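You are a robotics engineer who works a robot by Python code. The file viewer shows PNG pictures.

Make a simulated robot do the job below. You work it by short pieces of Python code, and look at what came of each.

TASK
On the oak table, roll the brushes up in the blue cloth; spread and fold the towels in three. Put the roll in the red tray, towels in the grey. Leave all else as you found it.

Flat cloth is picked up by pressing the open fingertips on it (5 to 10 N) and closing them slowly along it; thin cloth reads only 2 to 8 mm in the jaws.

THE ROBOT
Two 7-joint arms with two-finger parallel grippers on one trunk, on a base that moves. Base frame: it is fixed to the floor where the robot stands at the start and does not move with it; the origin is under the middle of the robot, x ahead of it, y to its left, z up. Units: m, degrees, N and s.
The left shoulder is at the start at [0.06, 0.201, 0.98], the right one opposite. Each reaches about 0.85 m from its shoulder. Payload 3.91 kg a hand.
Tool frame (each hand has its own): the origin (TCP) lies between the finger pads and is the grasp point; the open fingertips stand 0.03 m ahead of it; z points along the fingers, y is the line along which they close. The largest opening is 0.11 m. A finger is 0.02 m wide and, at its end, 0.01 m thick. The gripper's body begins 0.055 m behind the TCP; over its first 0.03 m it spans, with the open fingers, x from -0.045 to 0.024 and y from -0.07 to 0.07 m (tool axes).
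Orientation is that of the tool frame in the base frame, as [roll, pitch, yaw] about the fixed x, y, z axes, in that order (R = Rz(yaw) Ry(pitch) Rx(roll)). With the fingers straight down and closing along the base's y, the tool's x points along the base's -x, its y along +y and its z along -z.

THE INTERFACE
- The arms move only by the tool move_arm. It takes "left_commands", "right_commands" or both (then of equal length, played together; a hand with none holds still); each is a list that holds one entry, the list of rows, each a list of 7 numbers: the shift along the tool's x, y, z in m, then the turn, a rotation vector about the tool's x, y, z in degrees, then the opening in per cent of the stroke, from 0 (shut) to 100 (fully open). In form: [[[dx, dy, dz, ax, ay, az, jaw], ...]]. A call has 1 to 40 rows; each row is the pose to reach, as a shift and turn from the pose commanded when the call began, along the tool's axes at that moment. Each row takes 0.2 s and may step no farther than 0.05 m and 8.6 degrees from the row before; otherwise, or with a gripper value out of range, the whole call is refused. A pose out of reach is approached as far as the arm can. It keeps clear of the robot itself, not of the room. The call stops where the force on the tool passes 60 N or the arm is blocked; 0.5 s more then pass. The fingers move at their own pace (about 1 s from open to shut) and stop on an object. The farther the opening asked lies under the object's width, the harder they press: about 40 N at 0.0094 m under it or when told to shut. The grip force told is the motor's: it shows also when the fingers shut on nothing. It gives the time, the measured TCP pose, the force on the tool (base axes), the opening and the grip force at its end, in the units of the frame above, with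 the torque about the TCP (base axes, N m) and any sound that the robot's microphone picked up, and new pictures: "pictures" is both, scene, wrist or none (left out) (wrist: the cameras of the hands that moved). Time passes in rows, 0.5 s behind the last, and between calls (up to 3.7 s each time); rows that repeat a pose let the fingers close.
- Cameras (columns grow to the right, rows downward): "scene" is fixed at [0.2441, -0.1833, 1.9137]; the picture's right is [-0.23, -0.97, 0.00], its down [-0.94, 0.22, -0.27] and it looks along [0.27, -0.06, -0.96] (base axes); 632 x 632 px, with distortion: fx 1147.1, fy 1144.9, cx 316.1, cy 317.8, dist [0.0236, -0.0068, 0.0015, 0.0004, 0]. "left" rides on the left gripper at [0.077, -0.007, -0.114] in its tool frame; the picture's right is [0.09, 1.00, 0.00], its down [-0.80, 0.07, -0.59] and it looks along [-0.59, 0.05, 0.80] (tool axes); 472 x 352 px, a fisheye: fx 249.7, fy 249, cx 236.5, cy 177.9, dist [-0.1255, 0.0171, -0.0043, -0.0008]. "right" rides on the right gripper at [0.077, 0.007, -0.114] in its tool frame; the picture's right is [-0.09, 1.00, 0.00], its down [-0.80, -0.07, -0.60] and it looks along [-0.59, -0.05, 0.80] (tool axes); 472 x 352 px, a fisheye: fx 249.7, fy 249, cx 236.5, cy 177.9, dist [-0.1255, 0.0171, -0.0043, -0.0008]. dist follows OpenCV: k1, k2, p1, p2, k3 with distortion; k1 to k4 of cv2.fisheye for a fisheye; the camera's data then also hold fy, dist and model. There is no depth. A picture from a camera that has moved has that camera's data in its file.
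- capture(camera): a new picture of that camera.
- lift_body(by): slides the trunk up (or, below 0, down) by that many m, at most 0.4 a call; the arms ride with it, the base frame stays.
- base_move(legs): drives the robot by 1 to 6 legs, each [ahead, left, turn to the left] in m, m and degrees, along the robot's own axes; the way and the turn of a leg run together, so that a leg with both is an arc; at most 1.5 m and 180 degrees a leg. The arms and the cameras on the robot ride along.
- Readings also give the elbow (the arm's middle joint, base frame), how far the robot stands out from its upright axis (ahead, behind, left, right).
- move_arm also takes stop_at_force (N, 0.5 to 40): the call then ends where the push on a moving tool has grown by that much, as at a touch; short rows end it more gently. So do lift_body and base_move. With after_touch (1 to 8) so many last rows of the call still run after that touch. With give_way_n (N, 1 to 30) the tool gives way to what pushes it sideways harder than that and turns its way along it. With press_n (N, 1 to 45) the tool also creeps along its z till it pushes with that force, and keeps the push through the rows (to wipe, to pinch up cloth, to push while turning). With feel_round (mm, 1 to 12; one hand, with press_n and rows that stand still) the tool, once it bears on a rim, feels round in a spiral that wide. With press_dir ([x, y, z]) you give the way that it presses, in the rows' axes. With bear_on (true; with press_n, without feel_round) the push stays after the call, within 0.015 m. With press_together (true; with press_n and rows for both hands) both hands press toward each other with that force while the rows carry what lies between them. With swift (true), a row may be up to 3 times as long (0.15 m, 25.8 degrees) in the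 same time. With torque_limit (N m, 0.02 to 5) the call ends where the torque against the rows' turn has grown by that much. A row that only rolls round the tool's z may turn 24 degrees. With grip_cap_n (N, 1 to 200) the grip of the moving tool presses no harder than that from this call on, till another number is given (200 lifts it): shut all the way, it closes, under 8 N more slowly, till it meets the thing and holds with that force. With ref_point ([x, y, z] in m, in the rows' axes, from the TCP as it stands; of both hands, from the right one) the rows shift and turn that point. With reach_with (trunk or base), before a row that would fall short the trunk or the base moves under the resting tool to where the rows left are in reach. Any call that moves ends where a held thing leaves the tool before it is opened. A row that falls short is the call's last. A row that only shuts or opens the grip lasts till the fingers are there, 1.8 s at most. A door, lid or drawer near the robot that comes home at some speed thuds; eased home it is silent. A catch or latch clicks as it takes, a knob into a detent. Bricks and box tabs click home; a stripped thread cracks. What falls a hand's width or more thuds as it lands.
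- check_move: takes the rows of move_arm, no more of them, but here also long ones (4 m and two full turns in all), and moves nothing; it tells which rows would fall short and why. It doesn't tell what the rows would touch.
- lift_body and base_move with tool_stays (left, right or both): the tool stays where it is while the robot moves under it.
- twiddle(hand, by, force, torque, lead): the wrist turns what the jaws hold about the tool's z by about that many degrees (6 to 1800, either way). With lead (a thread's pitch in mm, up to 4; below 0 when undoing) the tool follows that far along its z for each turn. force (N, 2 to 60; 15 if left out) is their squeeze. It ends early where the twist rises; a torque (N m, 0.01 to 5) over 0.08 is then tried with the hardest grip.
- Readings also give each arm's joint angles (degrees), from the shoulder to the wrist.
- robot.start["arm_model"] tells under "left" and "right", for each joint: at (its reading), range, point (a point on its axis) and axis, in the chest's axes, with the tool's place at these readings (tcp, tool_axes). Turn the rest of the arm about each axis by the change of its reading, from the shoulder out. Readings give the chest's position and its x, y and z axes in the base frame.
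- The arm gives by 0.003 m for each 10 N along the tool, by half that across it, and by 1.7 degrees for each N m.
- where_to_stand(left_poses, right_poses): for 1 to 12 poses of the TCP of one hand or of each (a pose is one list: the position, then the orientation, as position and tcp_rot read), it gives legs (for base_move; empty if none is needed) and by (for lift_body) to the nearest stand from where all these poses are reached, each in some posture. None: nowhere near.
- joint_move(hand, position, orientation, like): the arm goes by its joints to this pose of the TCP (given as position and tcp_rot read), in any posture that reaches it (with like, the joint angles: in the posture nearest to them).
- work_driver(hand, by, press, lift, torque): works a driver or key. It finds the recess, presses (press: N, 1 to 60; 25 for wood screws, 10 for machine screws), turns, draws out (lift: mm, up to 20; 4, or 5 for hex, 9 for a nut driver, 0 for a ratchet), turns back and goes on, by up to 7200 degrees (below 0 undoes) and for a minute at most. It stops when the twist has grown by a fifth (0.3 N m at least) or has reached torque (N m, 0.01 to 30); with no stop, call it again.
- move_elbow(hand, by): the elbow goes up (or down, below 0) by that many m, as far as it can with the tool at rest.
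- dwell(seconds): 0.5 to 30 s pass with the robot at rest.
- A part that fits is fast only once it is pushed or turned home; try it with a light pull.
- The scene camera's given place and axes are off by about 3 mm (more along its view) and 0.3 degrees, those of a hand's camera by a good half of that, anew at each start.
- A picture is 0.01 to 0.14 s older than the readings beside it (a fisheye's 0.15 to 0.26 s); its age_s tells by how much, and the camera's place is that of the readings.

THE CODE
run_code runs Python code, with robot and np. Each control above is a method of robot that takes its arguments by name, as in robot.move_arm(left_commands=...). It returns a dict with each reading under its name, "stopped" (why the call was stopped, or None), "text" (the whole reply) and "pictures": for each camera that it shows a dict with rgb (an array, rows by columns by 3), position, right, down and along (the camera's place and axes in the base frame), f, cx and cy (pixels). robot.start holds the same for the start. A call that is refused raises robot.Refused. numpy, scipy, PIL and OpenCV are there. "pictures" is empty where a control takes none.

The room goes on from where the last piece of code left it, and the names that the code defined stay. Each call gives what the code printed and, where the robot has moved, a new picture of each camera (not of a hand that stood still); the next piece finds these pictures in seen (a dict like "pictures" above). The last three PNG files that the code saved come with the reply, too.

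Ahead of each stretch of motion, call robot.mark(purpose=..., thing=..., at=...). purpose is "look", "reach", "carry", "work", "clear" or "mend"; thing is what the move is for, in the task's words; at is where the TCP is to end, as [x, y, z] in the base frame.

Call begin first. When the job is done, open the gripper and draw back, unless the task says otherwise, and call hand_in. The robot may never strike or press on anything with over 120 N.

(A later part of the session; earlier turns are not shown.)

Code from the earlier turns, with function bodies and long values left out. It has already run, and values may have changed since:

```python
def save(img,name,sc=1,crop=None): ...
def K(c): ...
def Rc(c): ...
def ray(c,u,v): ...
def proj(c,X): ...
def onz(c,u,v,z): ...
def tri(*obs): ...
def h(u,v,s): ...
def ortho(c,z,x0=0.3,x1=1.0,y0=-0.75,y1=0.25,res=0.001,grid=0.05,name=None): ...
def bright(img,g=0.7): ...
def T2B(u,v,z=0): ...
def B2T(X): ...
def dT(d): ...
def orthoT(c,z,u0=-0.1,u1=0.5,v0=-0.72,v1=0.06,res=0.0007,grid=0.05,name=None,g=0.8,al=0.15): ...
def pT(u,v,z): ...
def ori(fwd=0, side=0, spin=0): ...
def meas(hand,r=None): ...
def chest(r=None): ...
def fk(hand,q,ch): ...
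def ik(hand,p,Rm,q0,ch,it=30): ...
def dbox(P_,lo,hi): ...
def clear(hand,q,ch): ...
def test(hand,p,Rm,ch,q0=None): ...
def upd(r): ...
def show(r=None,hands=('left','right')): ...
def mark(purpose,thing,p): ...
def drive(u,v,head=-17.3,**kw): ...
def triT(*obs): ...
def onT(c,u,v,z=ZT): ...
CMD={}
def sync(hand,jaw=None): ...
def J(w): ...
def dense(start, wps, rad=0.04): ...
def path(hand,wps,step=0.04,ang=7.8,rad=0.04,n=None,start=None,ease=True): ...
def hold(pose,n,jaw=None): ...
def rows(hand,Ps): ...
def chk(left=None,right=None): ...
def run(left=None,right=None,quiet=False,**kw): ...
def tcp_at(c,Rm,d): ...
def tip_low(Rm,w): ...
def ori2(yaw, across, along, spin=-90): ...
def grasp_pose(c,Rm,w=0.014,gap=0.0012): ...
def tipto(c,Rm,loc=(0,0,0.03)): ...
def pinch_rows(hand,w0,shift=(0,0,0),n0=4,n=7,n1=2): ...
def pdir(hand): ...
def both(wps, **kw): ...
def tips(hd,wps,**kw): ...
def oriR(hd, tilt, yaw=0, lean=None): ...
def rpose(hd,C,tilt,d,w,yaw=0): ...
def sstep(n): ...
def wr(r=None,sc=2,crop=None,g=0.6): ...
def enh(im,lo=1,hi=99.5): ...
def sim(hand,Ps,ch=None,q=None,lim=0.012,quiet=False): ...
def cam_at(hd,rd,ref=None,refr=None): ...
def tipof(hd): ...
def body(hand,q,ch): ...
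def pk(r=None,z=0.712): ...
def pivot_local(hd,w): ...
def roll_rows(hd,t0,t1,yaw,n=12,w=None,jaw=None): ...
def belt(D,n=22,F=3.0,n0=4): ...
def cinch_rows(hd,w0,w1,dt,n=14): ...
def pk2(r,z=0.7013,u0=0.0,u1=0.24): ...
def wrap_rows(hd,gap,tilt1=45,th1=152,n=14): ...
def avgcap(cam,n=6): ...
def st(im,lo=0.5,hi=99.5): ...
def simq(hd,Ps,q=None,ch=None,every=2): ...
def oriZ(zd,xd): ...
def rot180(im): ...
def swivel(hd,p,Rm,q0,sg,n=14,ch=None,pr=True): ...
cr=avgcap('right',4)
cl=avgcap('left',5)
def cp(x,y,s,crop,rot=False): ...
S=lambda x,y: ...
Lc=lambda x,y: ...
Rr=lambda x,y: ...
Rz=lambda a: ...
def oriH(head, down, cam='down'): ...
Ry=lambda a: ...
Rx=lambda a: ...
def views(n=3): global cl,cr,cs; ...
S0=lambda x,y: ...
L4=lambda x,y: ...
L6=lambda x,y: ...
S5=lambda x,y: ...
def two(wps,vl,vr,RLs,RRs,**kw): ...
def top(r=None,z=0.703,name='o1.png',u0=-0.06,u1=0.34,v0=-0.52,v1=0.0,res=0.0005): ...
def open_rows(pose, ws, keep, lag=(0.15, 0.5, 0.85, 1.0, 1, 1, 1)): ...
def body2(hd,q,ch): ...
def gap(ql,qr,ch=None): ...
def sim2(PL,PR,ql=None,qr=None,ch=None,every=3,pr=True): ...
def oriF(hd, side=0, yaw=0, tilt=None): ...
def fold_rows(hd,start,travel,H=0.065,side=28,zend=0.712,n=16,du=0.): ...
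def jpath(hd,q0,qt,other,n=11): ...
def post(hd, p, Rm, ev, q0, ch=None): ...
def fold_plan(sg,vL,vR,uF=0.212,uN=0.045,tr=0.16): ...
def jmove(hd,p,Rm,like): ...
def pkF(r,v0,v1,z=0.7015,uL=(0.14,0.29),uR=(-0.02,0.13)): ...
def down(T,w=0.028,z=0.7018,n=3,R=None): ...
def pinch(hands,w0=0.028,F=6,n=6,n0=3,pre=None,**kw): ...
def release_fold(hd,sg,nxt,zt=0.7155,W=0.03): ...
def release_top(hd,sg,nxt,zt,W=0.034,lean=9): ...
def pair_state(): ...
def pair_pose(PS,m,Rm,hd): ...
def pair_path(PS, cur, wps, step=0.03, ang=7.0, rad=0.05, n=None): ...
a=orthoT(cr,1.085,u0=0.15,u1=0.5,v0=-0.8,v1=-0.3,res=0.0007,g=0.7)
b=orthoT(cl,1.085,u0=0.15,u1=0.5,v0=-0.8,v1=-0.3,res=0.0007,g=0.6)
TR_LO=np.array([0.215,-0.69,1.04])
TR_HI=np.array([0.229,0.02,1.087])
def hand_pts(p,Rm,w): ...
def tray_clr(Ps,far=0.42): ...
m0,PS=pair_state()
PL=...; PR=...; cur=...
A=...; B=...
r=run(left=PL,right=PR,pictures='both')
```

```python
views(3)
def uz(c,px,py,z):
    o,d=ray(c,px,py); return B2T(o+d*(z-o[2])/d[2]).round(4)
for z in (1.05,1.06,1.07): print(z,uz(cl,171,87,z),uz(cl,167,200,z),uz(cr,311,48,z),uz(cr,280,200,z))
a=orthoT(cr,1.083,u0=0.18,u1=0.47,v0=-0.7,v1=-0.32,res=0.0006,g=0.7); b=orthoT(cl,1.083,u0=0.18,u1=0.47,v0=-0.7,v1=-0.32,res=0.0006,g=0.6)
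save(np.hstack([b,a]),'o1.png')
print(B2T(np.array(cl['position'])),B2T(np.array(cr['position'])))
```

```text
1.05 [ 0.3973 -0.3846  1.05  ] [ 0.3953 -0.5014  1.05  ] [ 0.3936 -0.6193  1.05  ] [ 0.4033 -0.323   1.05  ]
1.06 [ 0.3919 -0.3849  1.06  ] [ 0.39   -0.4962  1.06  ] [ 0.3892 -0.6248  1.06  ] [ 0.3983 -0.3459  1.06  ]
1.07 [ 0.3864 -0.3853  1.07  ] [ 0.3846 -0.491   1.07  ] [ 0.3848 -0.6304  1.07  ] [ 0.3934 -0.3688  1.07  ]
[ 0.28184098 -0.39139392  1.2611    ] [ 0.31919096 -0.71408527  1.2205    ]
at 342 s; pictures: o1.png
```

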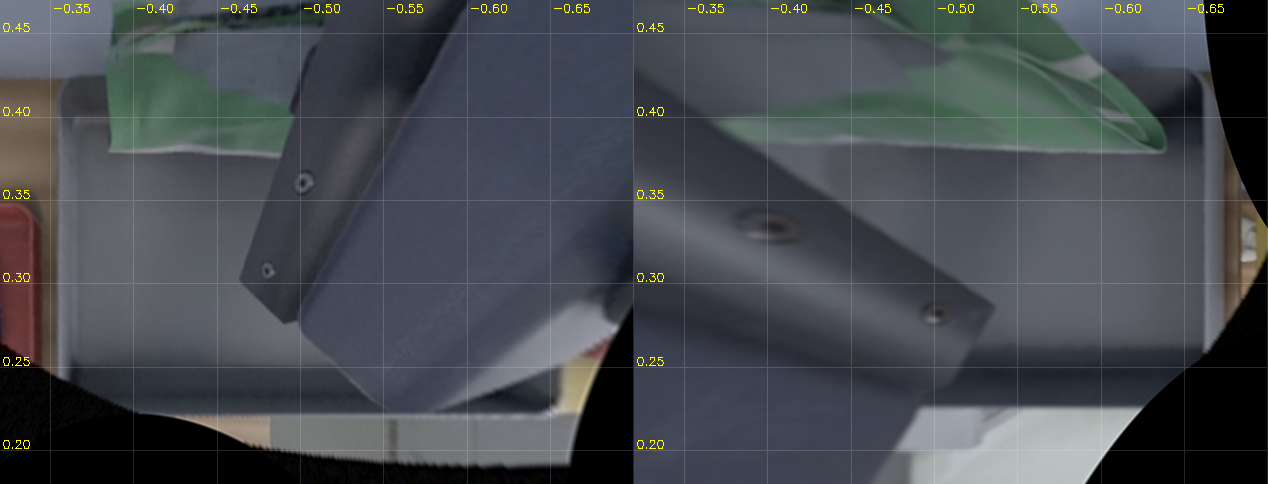

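```python
m0,PS=pair_state(); print(m0)
PL,PR,cur=pair_path(PS,(m0,np.eye(3)),[([0.403,-0.506,1.128],Ry(0)),([0.360,-0.506,1.108],Ry(-8)),([0.326,-0.506,1.068],Ry(-17))],step=0.012,rad=0.02)
sim2(PL,PR,every=4); print(tray_clr(PL),tray_clr(PR)); chk(left=PL,right=PR)
r=run(left=PL,right=PR,pictures='both'); wr(r)
def trayview(r,z=1.055):
    a=orthoT(r['pictures']['left'],z,u0=0.2,u1=0.45,v0=-0.68,v1=-0.33,res=0.0005,g=0.5,al=0.08); b=orthoT(r['pictures']['right'],z,u0=0.2,u1=0.45,v0=-0.68,v1=-0.33,res=0.0005,g=0.6,al=0.08)
    save(np.hstack([a,b]),'o1.png')
trayview(r)
```

```text
[ 0.39426238 -0.50479078  1.14799877]
0 L [-35, 56, -28, 48, -32, 54, -53] (0.09, 0.429, 0.047) R [5, 48, 36, 57, -38, 43, -76] (0.091, 0.432, 0.049) gap 0.07 err 0.0001
4 L [-36, 55, -27, 54, -31, 56, -54] (0.057, 0.424, 0.064) R [7, 47, 36, 62, -36, 46, -74] (0.058, 0.427, 0.066) gap 0.07 err 0.0002
8 L [-35, 54, -25, 58, -29, 60, -56] (0.021, 0.404, 0.085) R [8, 47, 35, 66, -34, 50, -72] (0.024, 0.408, 0.086) gap 0.07 err 0.0002
10 L [-35, 54, -24, 59, -28, 61, -56] (0.012, 0.398, 0.09) R [8, 47, 35, 67, -33, 51, -71] (0.015, 0.402, 0.091) gap 0.07 err 0.0
 => min gap 0.07 min clr [0.012 0.398 0.044] err 0.0002
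[0.0115 0.0424 1.0597] [0.0151 0.0442 1.0615]
 sim left 11 rows; min clr shelf/table/wall [0.012 0.398 0.044] at [10 10  1] err 0.0002 q [-35, 54, -24, 59, -28, 61, -56]
 sim right 11 rows; min clr shelf/table/wall [0.015 0.402 0.046] at [10 10  1] err 0.0002 q [8, 47, 35, 67, -33, 51, -71]
 check: every row is in reach
t 344.7 stopped: None chest [-0.34  -0.514  1.101]
  left p [ 0.3144 -0.4326  1.0928] z [ 0.41  0.29 -0.86] y [ 0.9  -0.01  0.43] F [ 0.2 -0.4  0. ] w 0.0025 gf 39.6 q [-36, 54, -26, 59, -27, 61, -57] clr (0.013, 0.399, 0.092)
  right p [ 0.3135 -0.5994  1.0938] z [ 0.4   0.39 -0.83] y [-0.9  -0.   -0.44] F [0.5 1.2 0. ] w 0.0029 gf 39.7 q [9, 47, 37, 68, -35, 50, -70] clr (0.015, 0.402, 0.093)
  > left joints allow a turn about the tool's z of: [120.0, -260.0]
  > right joints allow a turn about the tool's z of: [290.0, -110.0]
at 345 s; pictures: scene, right, left, w.png, o1.png
```

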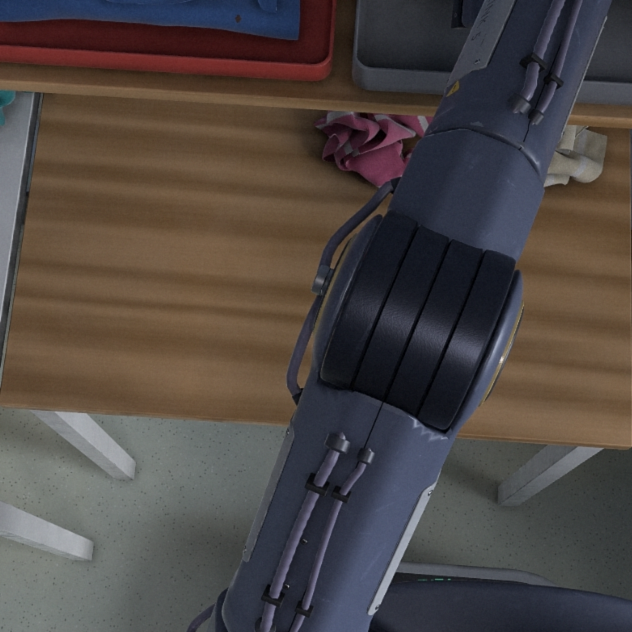

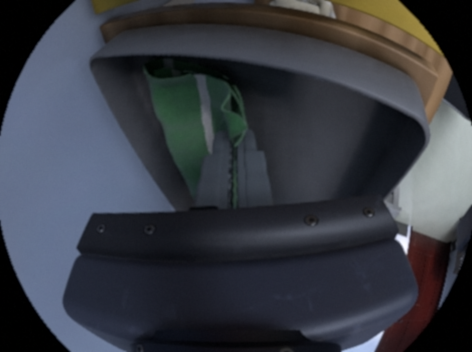

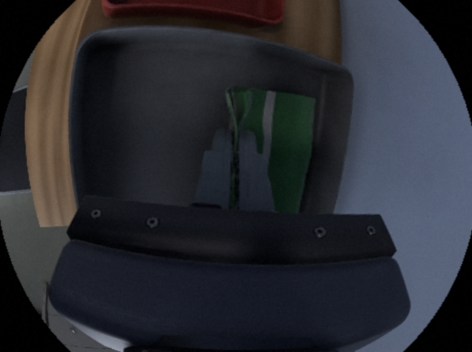

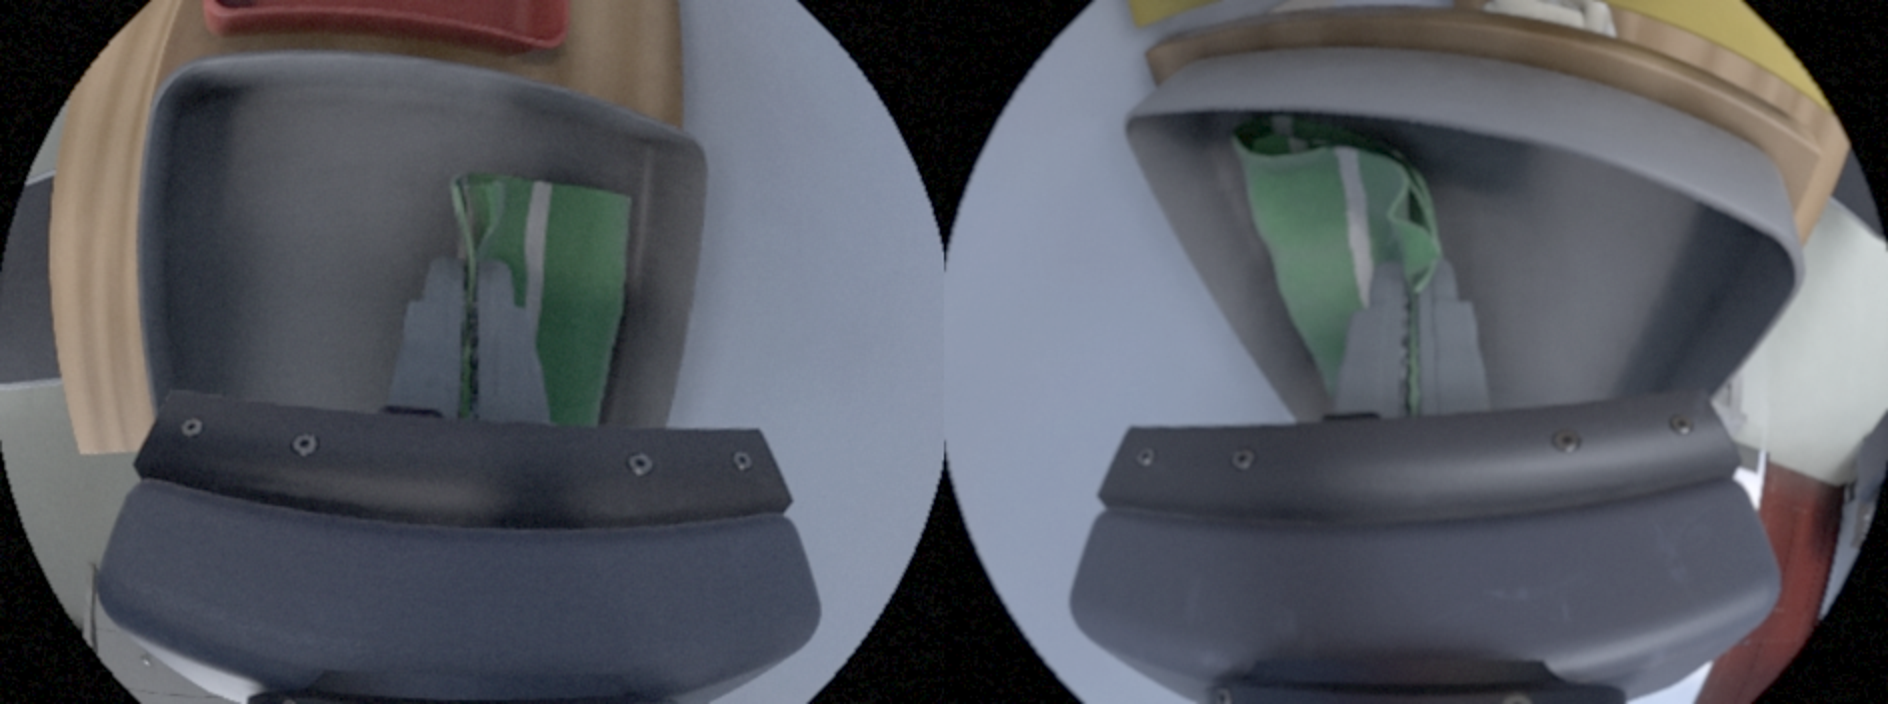

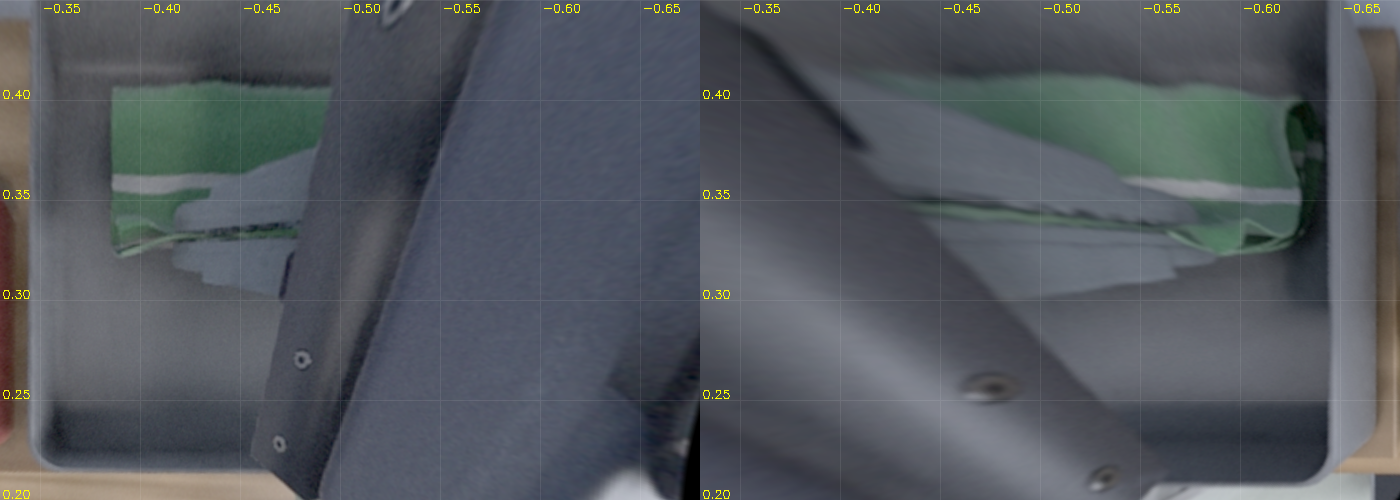

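```python
def tray_release(sg,wps,W=0.03,n=11):
    PP={}
    for hd in ('left','right'):
        p,Rm,_=CMD[hd]; t0=tipof(hd)
        A=open_rows([p,Rm,0],(0.014,W*0.85,W,W),[sg,0,0])
        A+=tips(hd,[([u,t0[1],z],Ry(dt)@Rm,None) for u,z,dt in wps],start=A[-1],rad=0.012,step=0.024,n=n); PP[hd]=A
    return PP['left'],PP['right']
PL,PR=tray_release(-1,[(0.316,1.0665,-8),(0.287,1.0655,-15),(0.275,1.11,-8),(0.22,1.19,8)],n=12)
sim2(PL,PR,every=4); print(tray_clr(PL),tray_clr(PR)); chk(left=PL,right=PR)
mark('clear','green towel',PL[-1][0])
r=run(left=PL,right=PR,pictures='both'); wr(r); trayview(r)
```

```text
0 L [-35, 54, -25, 58, -27, 61, -58] (0.014, 0.399, 0.088) R [9, 48, 37, 67, -35, 51, -71] (0.016, 0.402, 0.089) gap 0.07 err 0.0001
4 L [-34, 56, -24, 52, -25, 67, -61] (0.022, 0.407, 0.081) R [8, 49, 37, 62, -33, 56, -71] (0.024, 0.409, 0.082) gap 0.069 err 0.0
8 L [-37, 50, -23, 57, -24, 75, -63] (0.063, 0.429, 0.124) R [8, 43, 38, 67, -30, 63, -68] (0.064, 0.432, 0.124) gap 0.069 err 0.0
12 L [-48, 37, -27, 73, -32, 66, -53] (0.121, 0.429, 0.179) R [12, 29, 42, 81, -30, 52, -66] (0.121, 0.432, 0.179) gap 0.071 err 0.0
15 L [-54, 32, -30, 79, -37, 64, -47] (0.151, 0.429, 0.21) R [14, 22, 43, 88, -29, 47, -65] (0.152, 0.432, 0.21) gap 0.073 err 0.0001
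 => min gap 0.069 min clr [0.014 0.399 0.076] err 0.0001
[0.0138 0.0559 1.0567] [0.0156 0.0567 1.0558]
 sim left 16 rows; min clr shelf/table/wall [0.014 0.399 0.076] at [0 0 3] err 0.0001 q [-54, 32, -30, 79, -37, 64, -47]
 sim right 16 rows; min clr shelf/table/wall [0.016 0.402 0.078] at [0 0 3] err 0.0001 q [14, 22, 43, 88, -29, 47, -65]
 check: every row is in reach
t 348.5 stopped: None chest [-0.341 -0.514  1.101]
  left p [ 0.2034 -0.4329  1.2137] z [ 0.53  0.29 -0.8 ] y [ 0.83 -0.    0.55] F [ 0.5 -0.7  0. ] w 0.0302 gf 0.1 q [-54, 31, -29, 80, -38, 64, -46] clr (0.153, 0.43, 0.212)
  right p [ 0.2047 -0.599   1.2134] z [ 0.51  0.39 -0.77] y [-0.83 -0.   -0.55] F [ 0.4  1.5 -0.2] w 0.0299 gf 0.0 q [12, 22, 42, 88, -28, 48, -65] clr (0.155, 0.432, 0.212)
  > left joints allow a turn about the tool's z of: [130.0, -280.0]
  > right joints allow a turn about the tool's z of: [260.0, -130.0]
at 349 s; pictures: scene, right, left, w.png, o1.png
```

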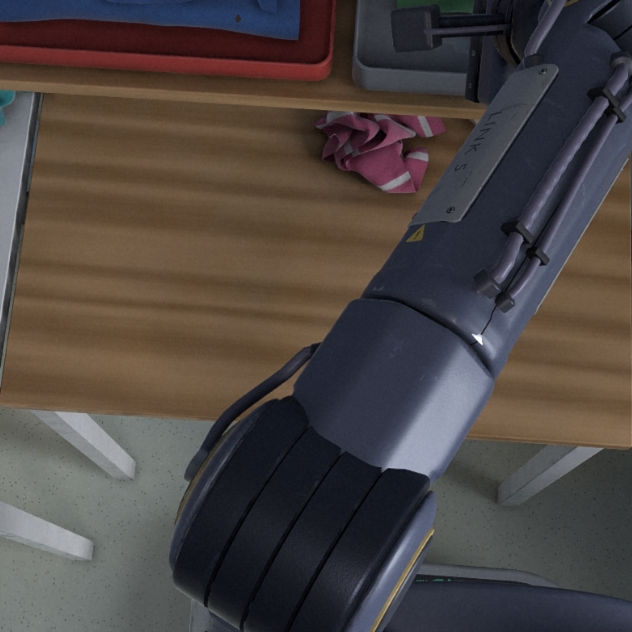

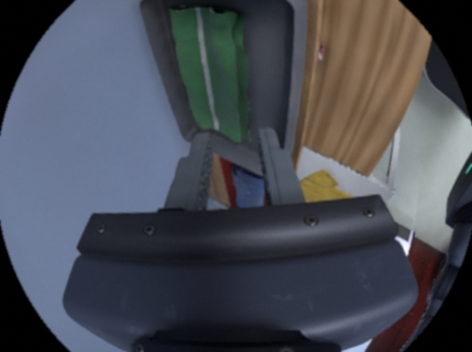

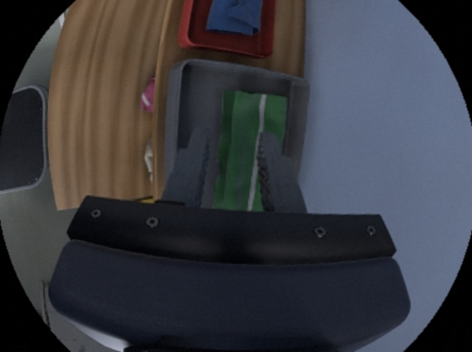

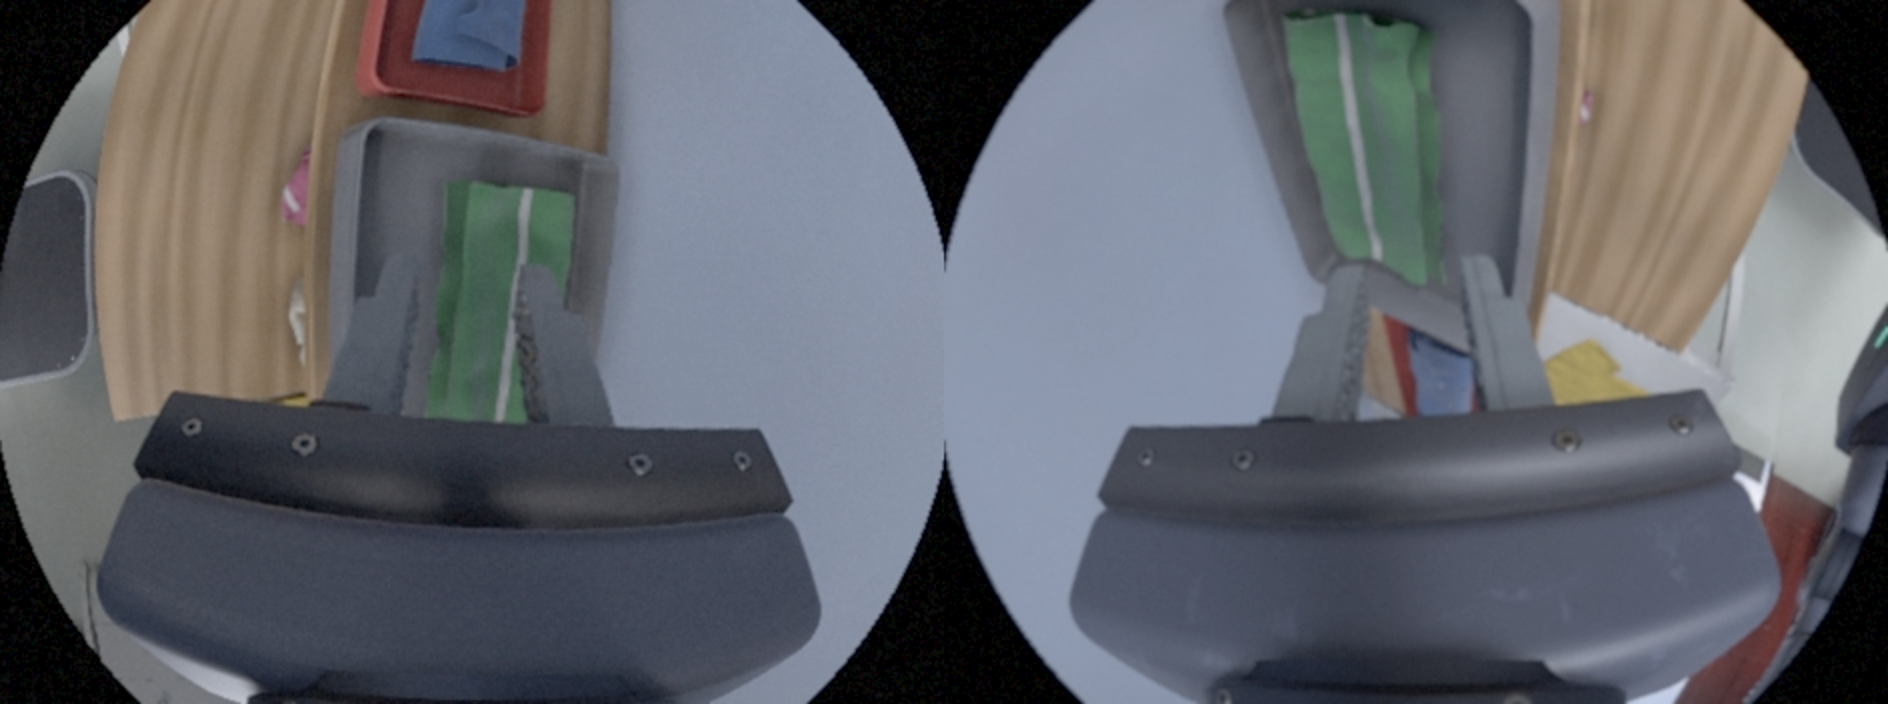

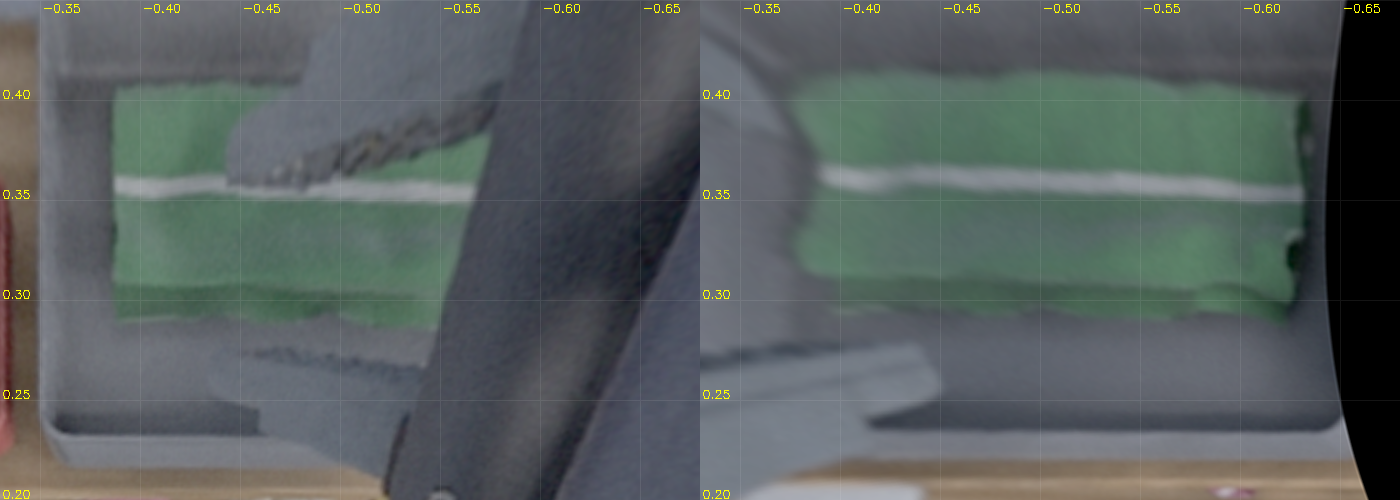

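```python
c1,Rc1=chest()
for zc in (0.98,0.90,0.82):
  chh=(np.array([c1[0],c1[1],zc]),Rc1)
  for tilt in (22,30):
    Rm=ori(tilt,0,0); p=tipto([0.345,-0.634,0.705],Rm)
    for ev in (-0.72,-0.85):
        q,e=post('right',p,Rm,ev,[15,70,20,50,-30,50,20],chh); print(zc,tilt,ev,q.round(),round(e,4),fk('right',q,chh)[2][3].round(2),clear('right',q,chh))
```

```text
0.98 22 -0.72 [ -7.  68.  -2.  65. -37.  32.  32.] 0.0 [ 0.03 -0.72  1.11] (0.003, 0.075, 0.095)
0.98 22 -0.85 [  23.   89.   70.   65. -111.   70.   45.] 0.0001 [ 0.03 -0.84  0.94] (0.048, 0.075, 0.095)
0.98 30 -0.72 [ -9.  66.  -5.  73. -54.  20.  50.] 0.0002 [ 0.02 -0.72  1.13] (0.023, 0.067, 0.108)
0.98 30 -0.85 [  20.   77.   49.   73. -105.   52.   60.] 0.0001 [ 0.03 -0.85  1.01] (0.049, 0.067, 0.108)
0.9 22 -0.72 [-11.  60.  -3.  65. -31.  39.  27.] 0.0001 [ 0.   -0.72  1.08] (0.016, 0.075, 0.095)
0.9 22 -0.85 [  20.   80.   71.   65. -103.   75.   44.] 0.0 [ 0.03 -0.85  0.92] (0.053, 0.075, 0.095)
0.9 30 -0.72 [-12.  57.  -6.  75. -41.  27.  39.] 0.0001 [-0.01 -0.72  1.09] (0.036, 0.067, 0.109)
0.9 30 -0.85 [ 17.  68.  50.  75. -95.  56.  56.] 0.0 [ 0.01 -0.85  0.99] (0.055, 0.067, 0.109)
0.82 22 -0.72 [-14.  53.  -5.  62. -26.  49.  22.] 0.0001 [-0.02 -0.72  1.03] (0.03, 0.075, 0.095)
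0.82 22 -0.85 [ 17.  74.  75.  62. -98.  82.  41.] 0.0 [ 0.03 -0.84  0.88] (0.054, 0.075, 0.095)
0.82 30 -0.72 [-16.  50.  -7.  72. -32.  35.  30.] 0.0 [-0.04 -0.72  1.05] (0.048, 0.067, 0.109)
0.82 30 -0.85 [ 16.  62.  55.  72. -88.  63.  50.] 0.0001 [ 0.   -0.85  0.94] (0.064, 0.067, 0.108)
at 349 s; pictures: none, as the robot has not moved
```

```python
PR=tips('right',[([0.14,-0.62,1.17],Rz(-35)@CMD['right'][1],J(0.028)),([0.135,-0.635,1.02],ori(34,12,0),J(0.028))],rad=0.05,step=0.036)
PL=tips('left',[([0.12,-0.40,1.17],oriR('left',25,0,15),J(0.04)),([0.07,-0.38,1.07],oriR('left',18,0,50),J(0.05))],rad=0.05,n=len(PR))
ql,qr=sim2(PL,PR,every=4)
chh=(c1+[0,0,-0.17],Rc1); sh=lambda P:[[p+[0,0,-0.17],R_,j] for p,R_,j in P]
PR2=tips('right',[([0.22,-0.635,0.78],ori(32,5,0)),([0.325,-0.634,0.765],ori(30,0,0))],start=sh(PR)[-1],rad=0.04,step=0.03)
sim2(sh(PL)[-1:],PR2,ql,qr,chh,every=3); chk(left=PL,right=PR)
```

```text
0 L [-53, 29, -28, 82, -37, 63, -47] (0.159, 0.43, 0.219) R [11, 19, 40, 91, -30, 46, -60] (0.159, 0.432, 0.223) gap 0.079 err 0.0
4 L [-47, 12, -23, 96, -23, 54, -60] (0.19, 0.43, 0.275) R [-2, 9, 30, 108, -49, 45, -9] (0.182, 0.432, 0.288) gap 0.107 err 0.0
8 L [-35, 4, -24, 108, 4, 47, -89] (0.159, 0.43, 0.305) R [-2, 10, 25, 115, -54, 38, 26] (0.142, 0.432, 0.301) gap 0.146 err 0.0
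12 L [-19, 8, -29, 115, 40, 54, -133] (0.106, 0.403, 0.321) R [-2, 15, 17, 122, -61, 25, 59] (0.094, 0.387, 0.318) gap 0.188 err 0.0
14 L [-14, 12, -30, 116, 47, 59, -143] (0.098, 0.378, 0.325) R [-3, 16, 14, 123, -66, 20, 71] (0.094, 0.363, 0.325) gap 0.194 err 0.0
 => min gap 0.079 min clr [0.094 0.363 0.219] err 0.0001
0 L [-14, 12, -30, 116, 47, 59, -143] (0.108, 0.208, 0.325) R [-4, 19, 12, 121, -68, 20, 73] (0.109, 0.186, 0.313) gap 0.193 err 0.0
3 L [-14, 12, -30, 116, 47, 59, -143] (0.108, 0.208, 0.325) R [-5, 35, 8, 108, -75, 23, 74] (0.073, 0.144, 0.243) gap 0.199 err 0.0
6 L [-14, 12, -30, 116, 47, 59, -143] (0.108, 0.208, 0.325) R [-2, 47, 12, 88, -66, 32, 58] (0.009, 0.13, 0.16) gap 0.223 err 0.0
8 L [-14, 12, -30, 116, 47, 59, -143] (0.108, 0.208, 0.325) R [-2, 52, 14, 80, -64, 36, 52] (0.003, 0.127, 0.129) gap 0.229 err 0.0
 => min gap 0.193 min clr [0.003 0.127 0.129] err 0.0
 sim left 15 rows; min clr shelf/table/wall [0.098 0.378 0.219] at [14 14  0] err 0.0 q [-14, 12, -30, 116, 47, 59, -143]
 sim right 15 rows; min clr shelf/table/wall [0.094 0.363 0.223] at [12 14  0] err 0.0001 q [-3, 16, 14, 123, -66, 20, 71]
 check: every row is in reach
at 349 s; pictures: scene
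```

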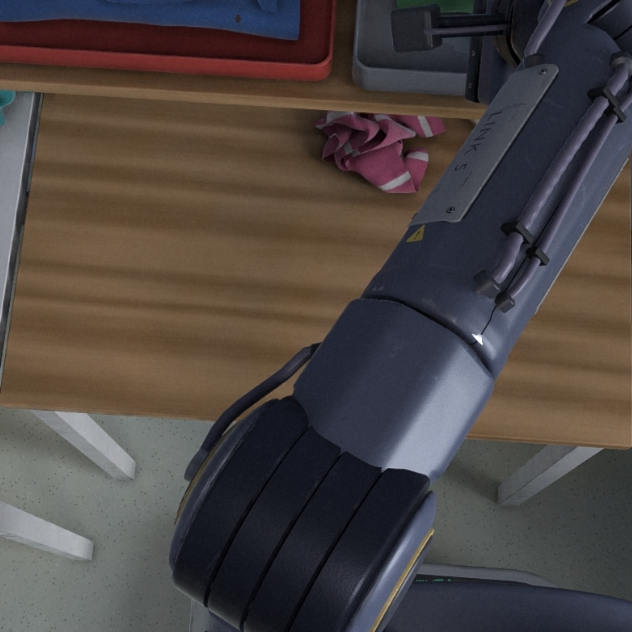

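```python
mark('reach','beige towel',[0.33,-0.634,0.73])
r=run(left=PL,right=PR,pictures='none',quiet=True)
r=upd(robot.lift_body(by=-0.18))
for hd in ('left','right'): sync(hd)
PR2=tips('right',[([0.20,-0.63,0.785],ori(36,5,0)),([0.30,-0.628,0.768],ori(38,0,0))],rad=0.04,step=0.03)
sim('right',PR2,lim=0.02)
r=run(right=PR2,pictures='both'); views(4)
save(bright(cr['rgb'],0.6),'w.png',3,(100,0,472,230))
orthoT(cr,0.708,u0=0.26,u1=0.46,v0=-0.68,v1=-0.46,res=0.00022,grid=0.02,al=0.06,g=0.7,name='o1.png');
```

```text
sim right 8 rows; min clr shelf/table/wall [0.032 0.113 0.167] at [7 7 7] err 0.0001 q [-8, 46, 7, 93, -83, 27, 76]
t 357.3 stopped: None chest [-0.341 -0.513  0.92 ]
  right p [ 0.281  -0.6279  0.7911] z [ 0.61  0.   -0.79] y [-0.  1.  0.] F [ 0.5  1.1 -0.1] w 0.0269 gf 0.0 q [-8, 46, 6, 93, -83, 26, 76] clr (0.032, 0.114, 0.169)
  > right joints allow a turn about the tool's z of: [220.0, -250.0]
at 357 s; pictures: scene, right, left, w.png, o1.png
```

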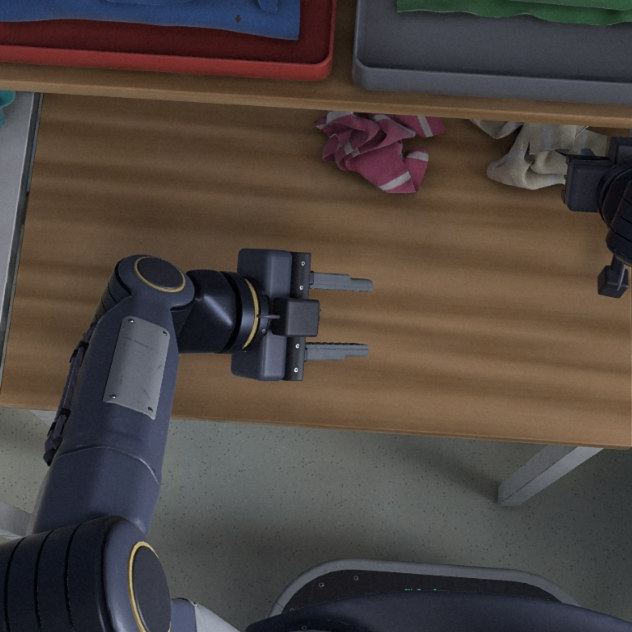

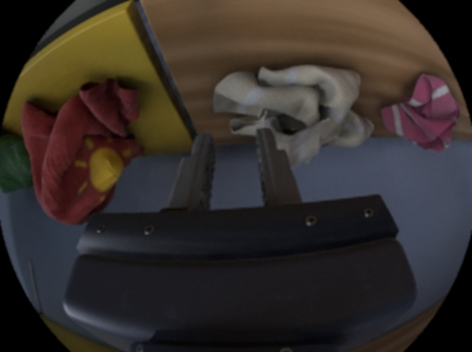

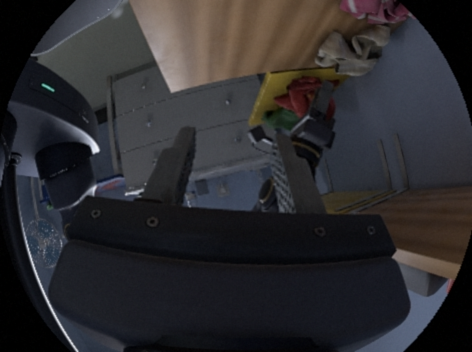

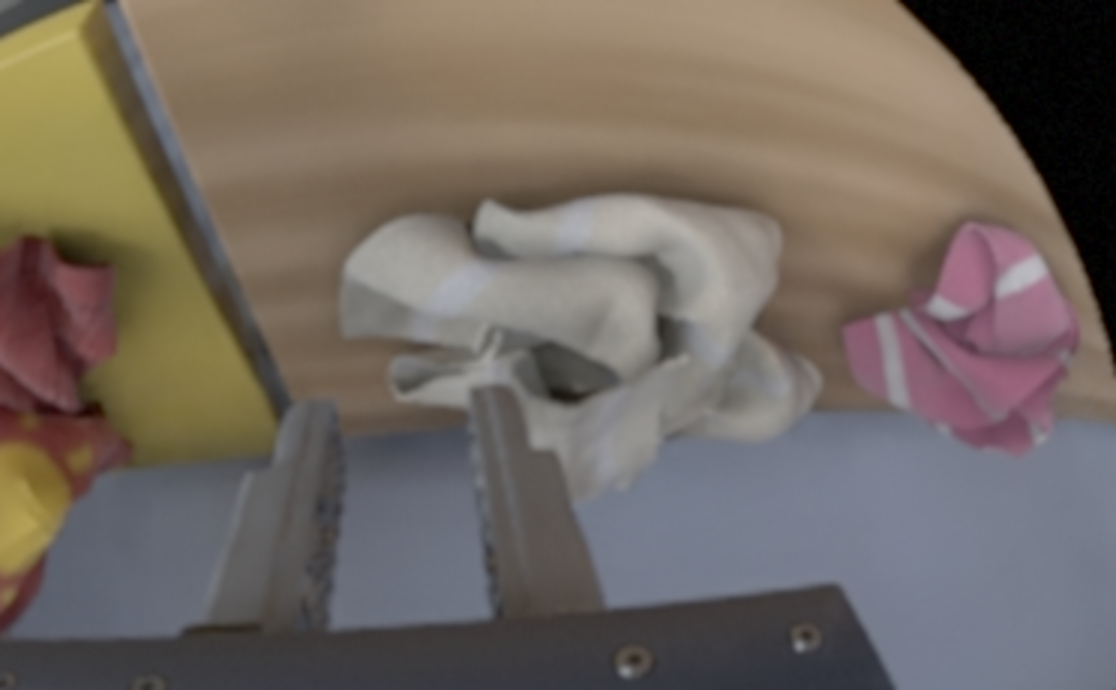

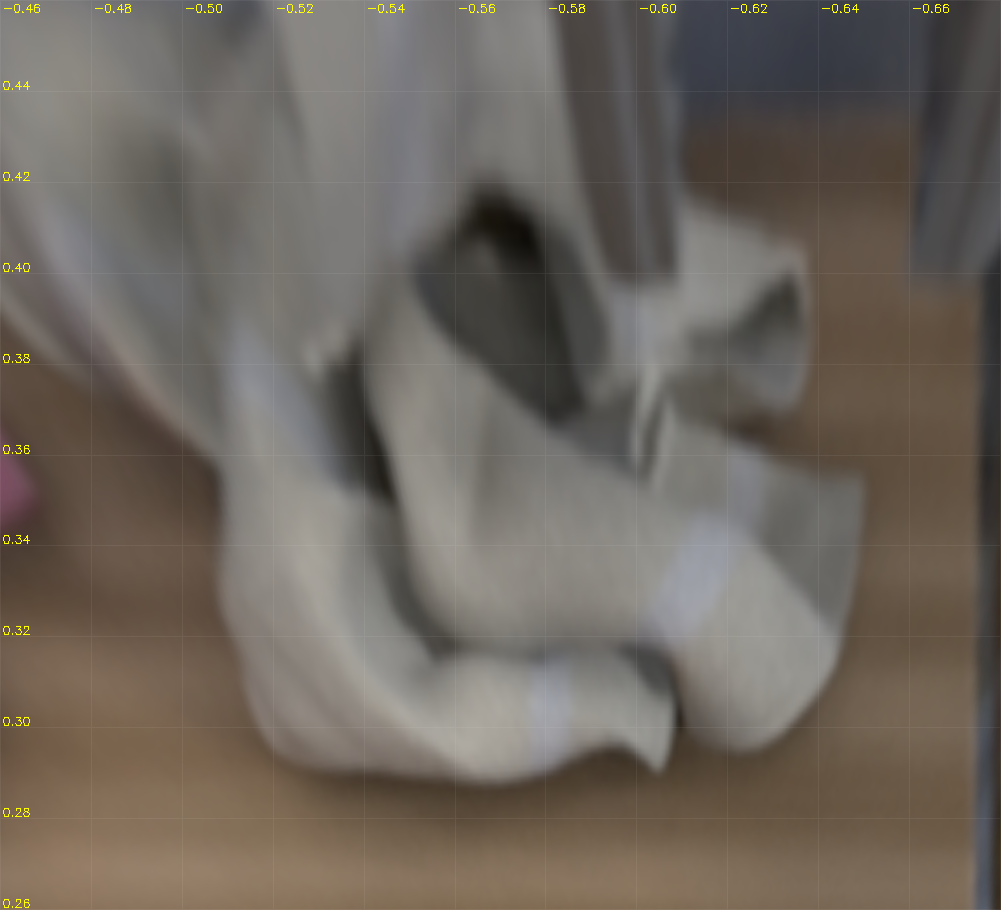

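```python
print(onT(cr,*cp(343,335,3,(100,0)),0.702))
Rm=ori(28,0,0); p=tipto([0.351,-0.641,0],Rm); p[2]=0.7018-tip_low(Rm,0.028)
PR=path('right',[(tipto([0.349,-0.641,0.738],ori(34,0,0)),ori(34,0,0),J(0.028)),(p,Rm,J(0.028))],rad=0.015,step=0.018)
sim('right',PR,lim=0.015)
r=run(right=PR,pictures='wrist'); c=r['pictures']['right']; save(bright(c['rgb'],0.6),'a.png',4,(150,50,350,220))
```

```text
[ 0.36294488 -0.65107963  0.702     ]
 sim right 7 rows; min clr shelf/table/wall [0.025 0.07  0.099] at [4 6 6] err 0.0001 q [2, 61, 16, 71, -64, 37, 47]
t 359.1 stopped: None chest [-0.341 -0.513  0.92 ]
  right p [ 0.3366 -0.6406  0.7328] z [ 0.47  0.   -0.88] y [0. 1. 0.] F [0.3 1.1 0. ] w 0.0269 gf 0.1 q [1, 60, 16, 71, -64, 37, 48] clr (0.028, 0.071, 0.1)
  > right joints allow a turn about the tool's z of: [200.0, -220.0]
at 359 s; pictures: scene, right, a.png
```

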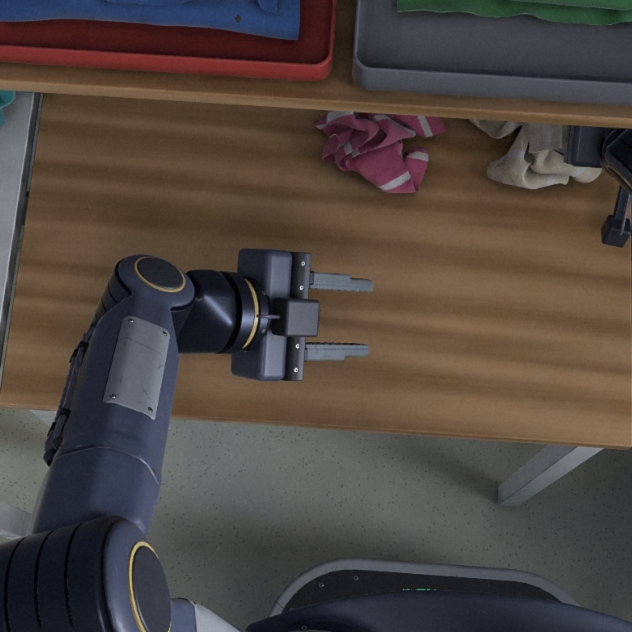

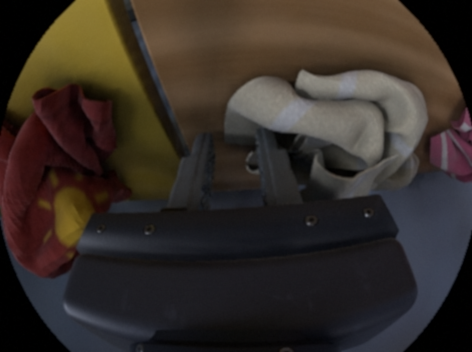

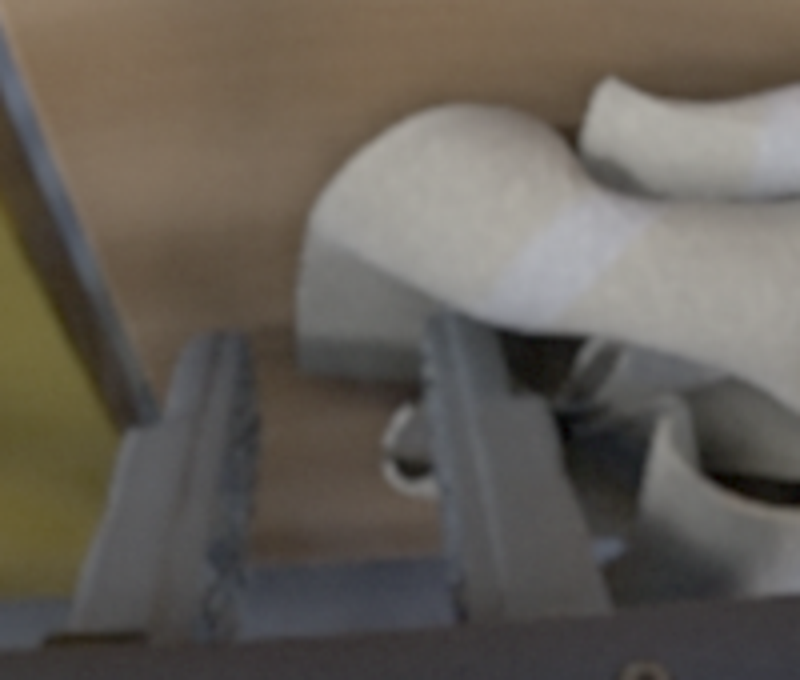

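```python
r=pinch(['right'],pictures='wrist'); c=r['pictures']['right']; save(bright(c['rgb'],0.6),'a.png',4,(150,50,350,220))
```

```text
t 363.0 stopped: None chest [-0.341 -0.513  0.92 ]
  right p [ 0.3373 -0.6407  0.7324] z [ 0.48 -0.   -0.88] y [ 0.  1. -0.] F [1.1 1.4 4.8] w 0.0 gf 17.0 q [1, 60, 15, 72, -64, 36, 48] clr (0.029, 0.07, 0.101)
  > right joints allow a turn about the tool's z of: [200.0, -220.0]
at 363 s; pictures: scene, right, a.png
```

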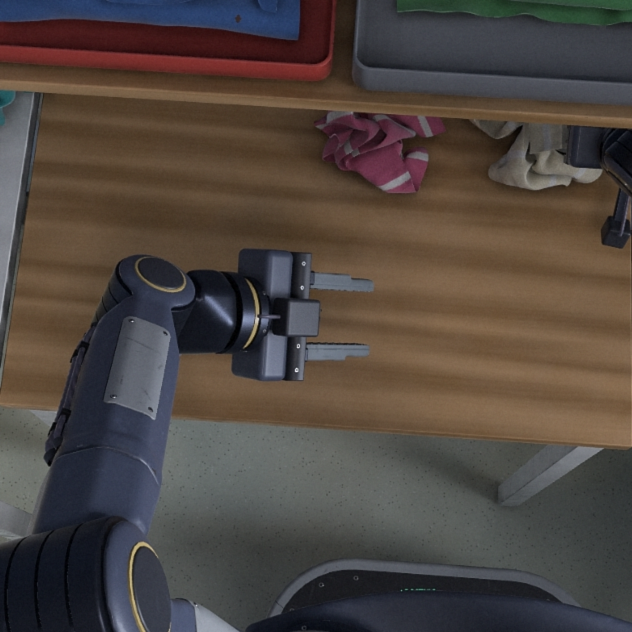

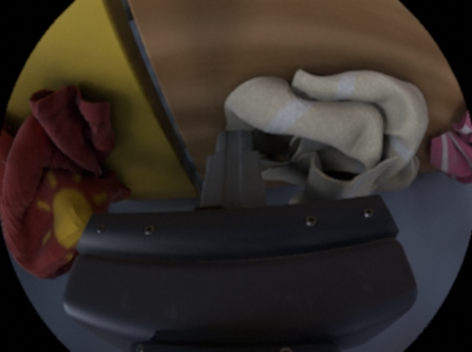

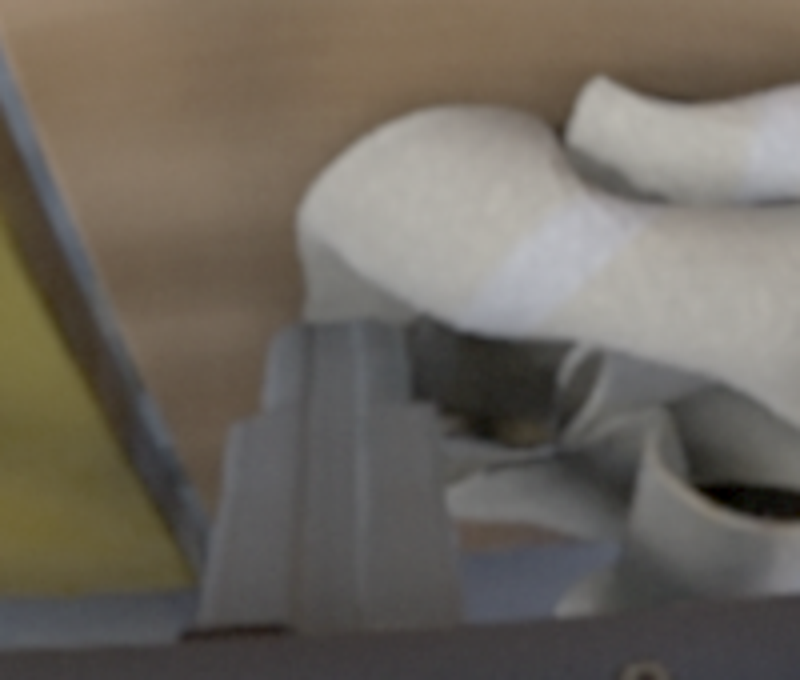

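```python
mark('mend','beige towel',[0.337,-0.637,0.733])
Rm=Rx(3)@ori(22,0,0); p,R0_,_=CMD['right']
PR=path('right',[(p+[0,0,0.007],R0_,0.),(tipto([0.348,-0.637,0.715],Rm),Rm,J(0.034))],n=4,rad=0.003)
PR[0][2]=0.; PR+=hold(PR[-1],1)
sim('right',PR,lim=0.008)
r=run(right=PR,pictures='wrist'); cr=avgcap('right',4); save(bright(cr['rgb'],0.55),'a.png',5,(170,50,330,200))
orthoT(cr,0.7015,u0=0.28,u1=0.42,v0=-0.68,v1=-0.56,res=0.00018,grid=0.01,al=0.06,g=0.6,name='o1.png');
```

```text
sim right 5 rows; min clr shelf/table/wall [0.012 0.075 0.092] at [3 0 3] err 0.0001 q [4, 62, 22, 65, -56, 45, 37]
t 364.4 stopped: None chest [-0.341 -0.513  0.92 ]
  right p [ 0.3362 -0.6386  0.741 ] z [ 0.37  0.05 -0.93] y [0.   1.   0.06] F [ 0.2  1.2 -0.1] w 0.034 gf 0.0 q [4, 62, 22, 65, -55, 45, 37] clr (0.012, 0.085, 0.093)
  > right joints allow a turn about the tool's z of: [190.0, -210.0]
at 364 s; pictures: scene, right, a.png, o1.png
```

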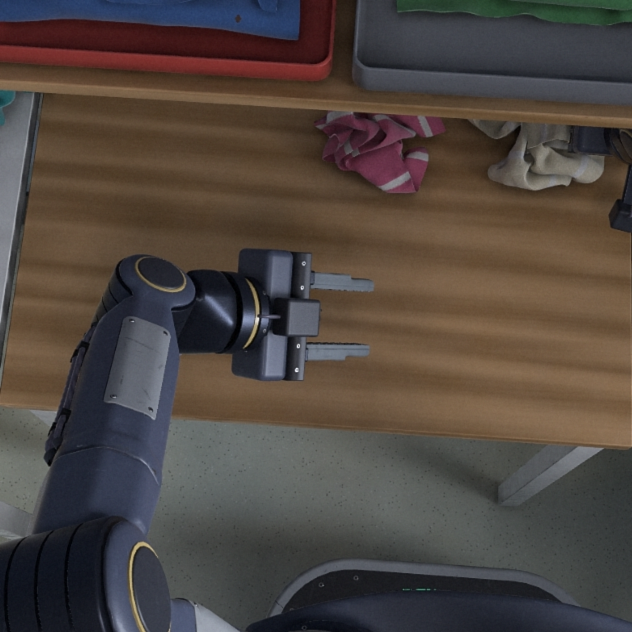

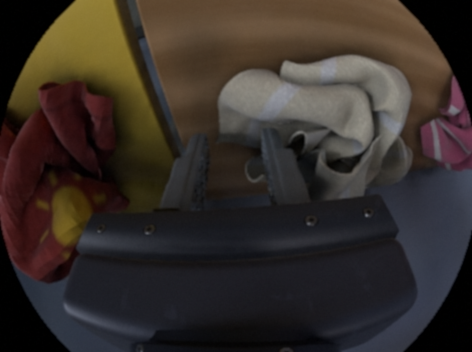

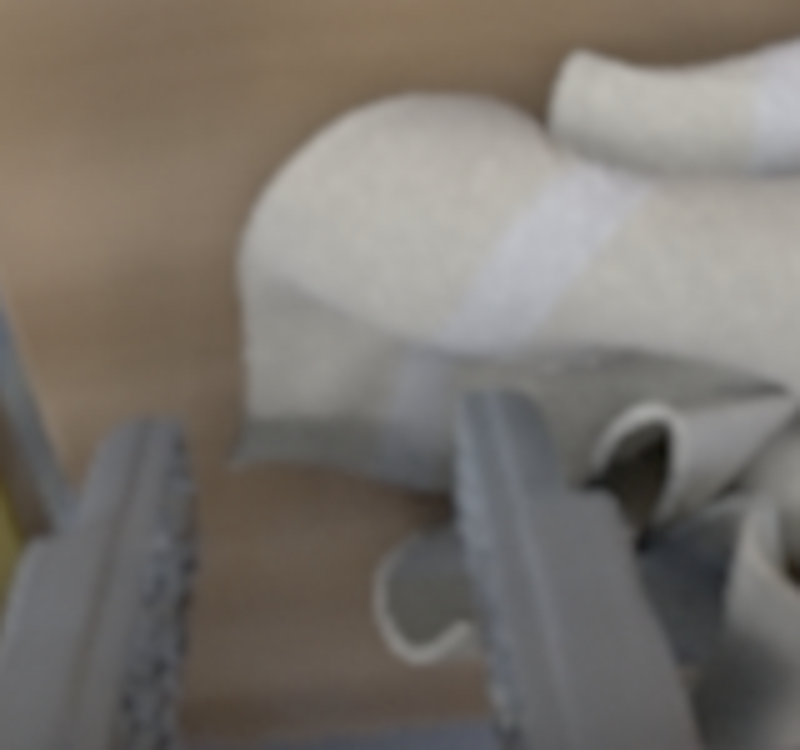

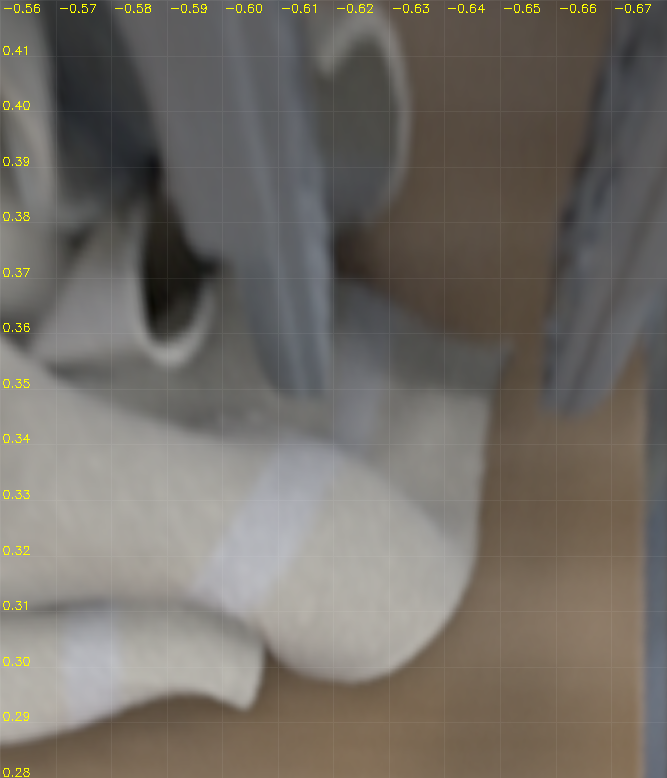

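```python
Rm=ori(22,0,0)
pre=down({'right':(0.351,-0.629)},w=0.032,R={'right':Rm}); sim('right',pre['right'],lim=0.008)
r=pinch(['right'],w0=0.032,F=7,n=8,pre=pre,pictures='wrist'); c=r['pictures']['right']; save(bright(c['rgb'],0.6),'a.png',4,(150,50,350,220))
```

```text
sim right 3 rows; min clr shelf/table/wall [0.013 0.075 0.089] at [0 2 2] err 0.0001 q [1, 64, 20, 63, -57, 46, 39]
t 379.6 stopped: None chest [-0.341 -0.513  0.92 ]
  right p [ 0.3405 -0.6284  0.7324] z [ 0.38 -0.   -0.93] y [ 0.  1. -0.] F [0.7 2.3 7.2] w 0.0025 gf 39.9 q [0, 64, 19, 64, -57, 46, 40] clr (0.016, 0.075, 0.09)
  > right joints allow a turn about the tool's z of: [190.0, -210.0]
at 380 s; pictures: scene, right, a.png
```

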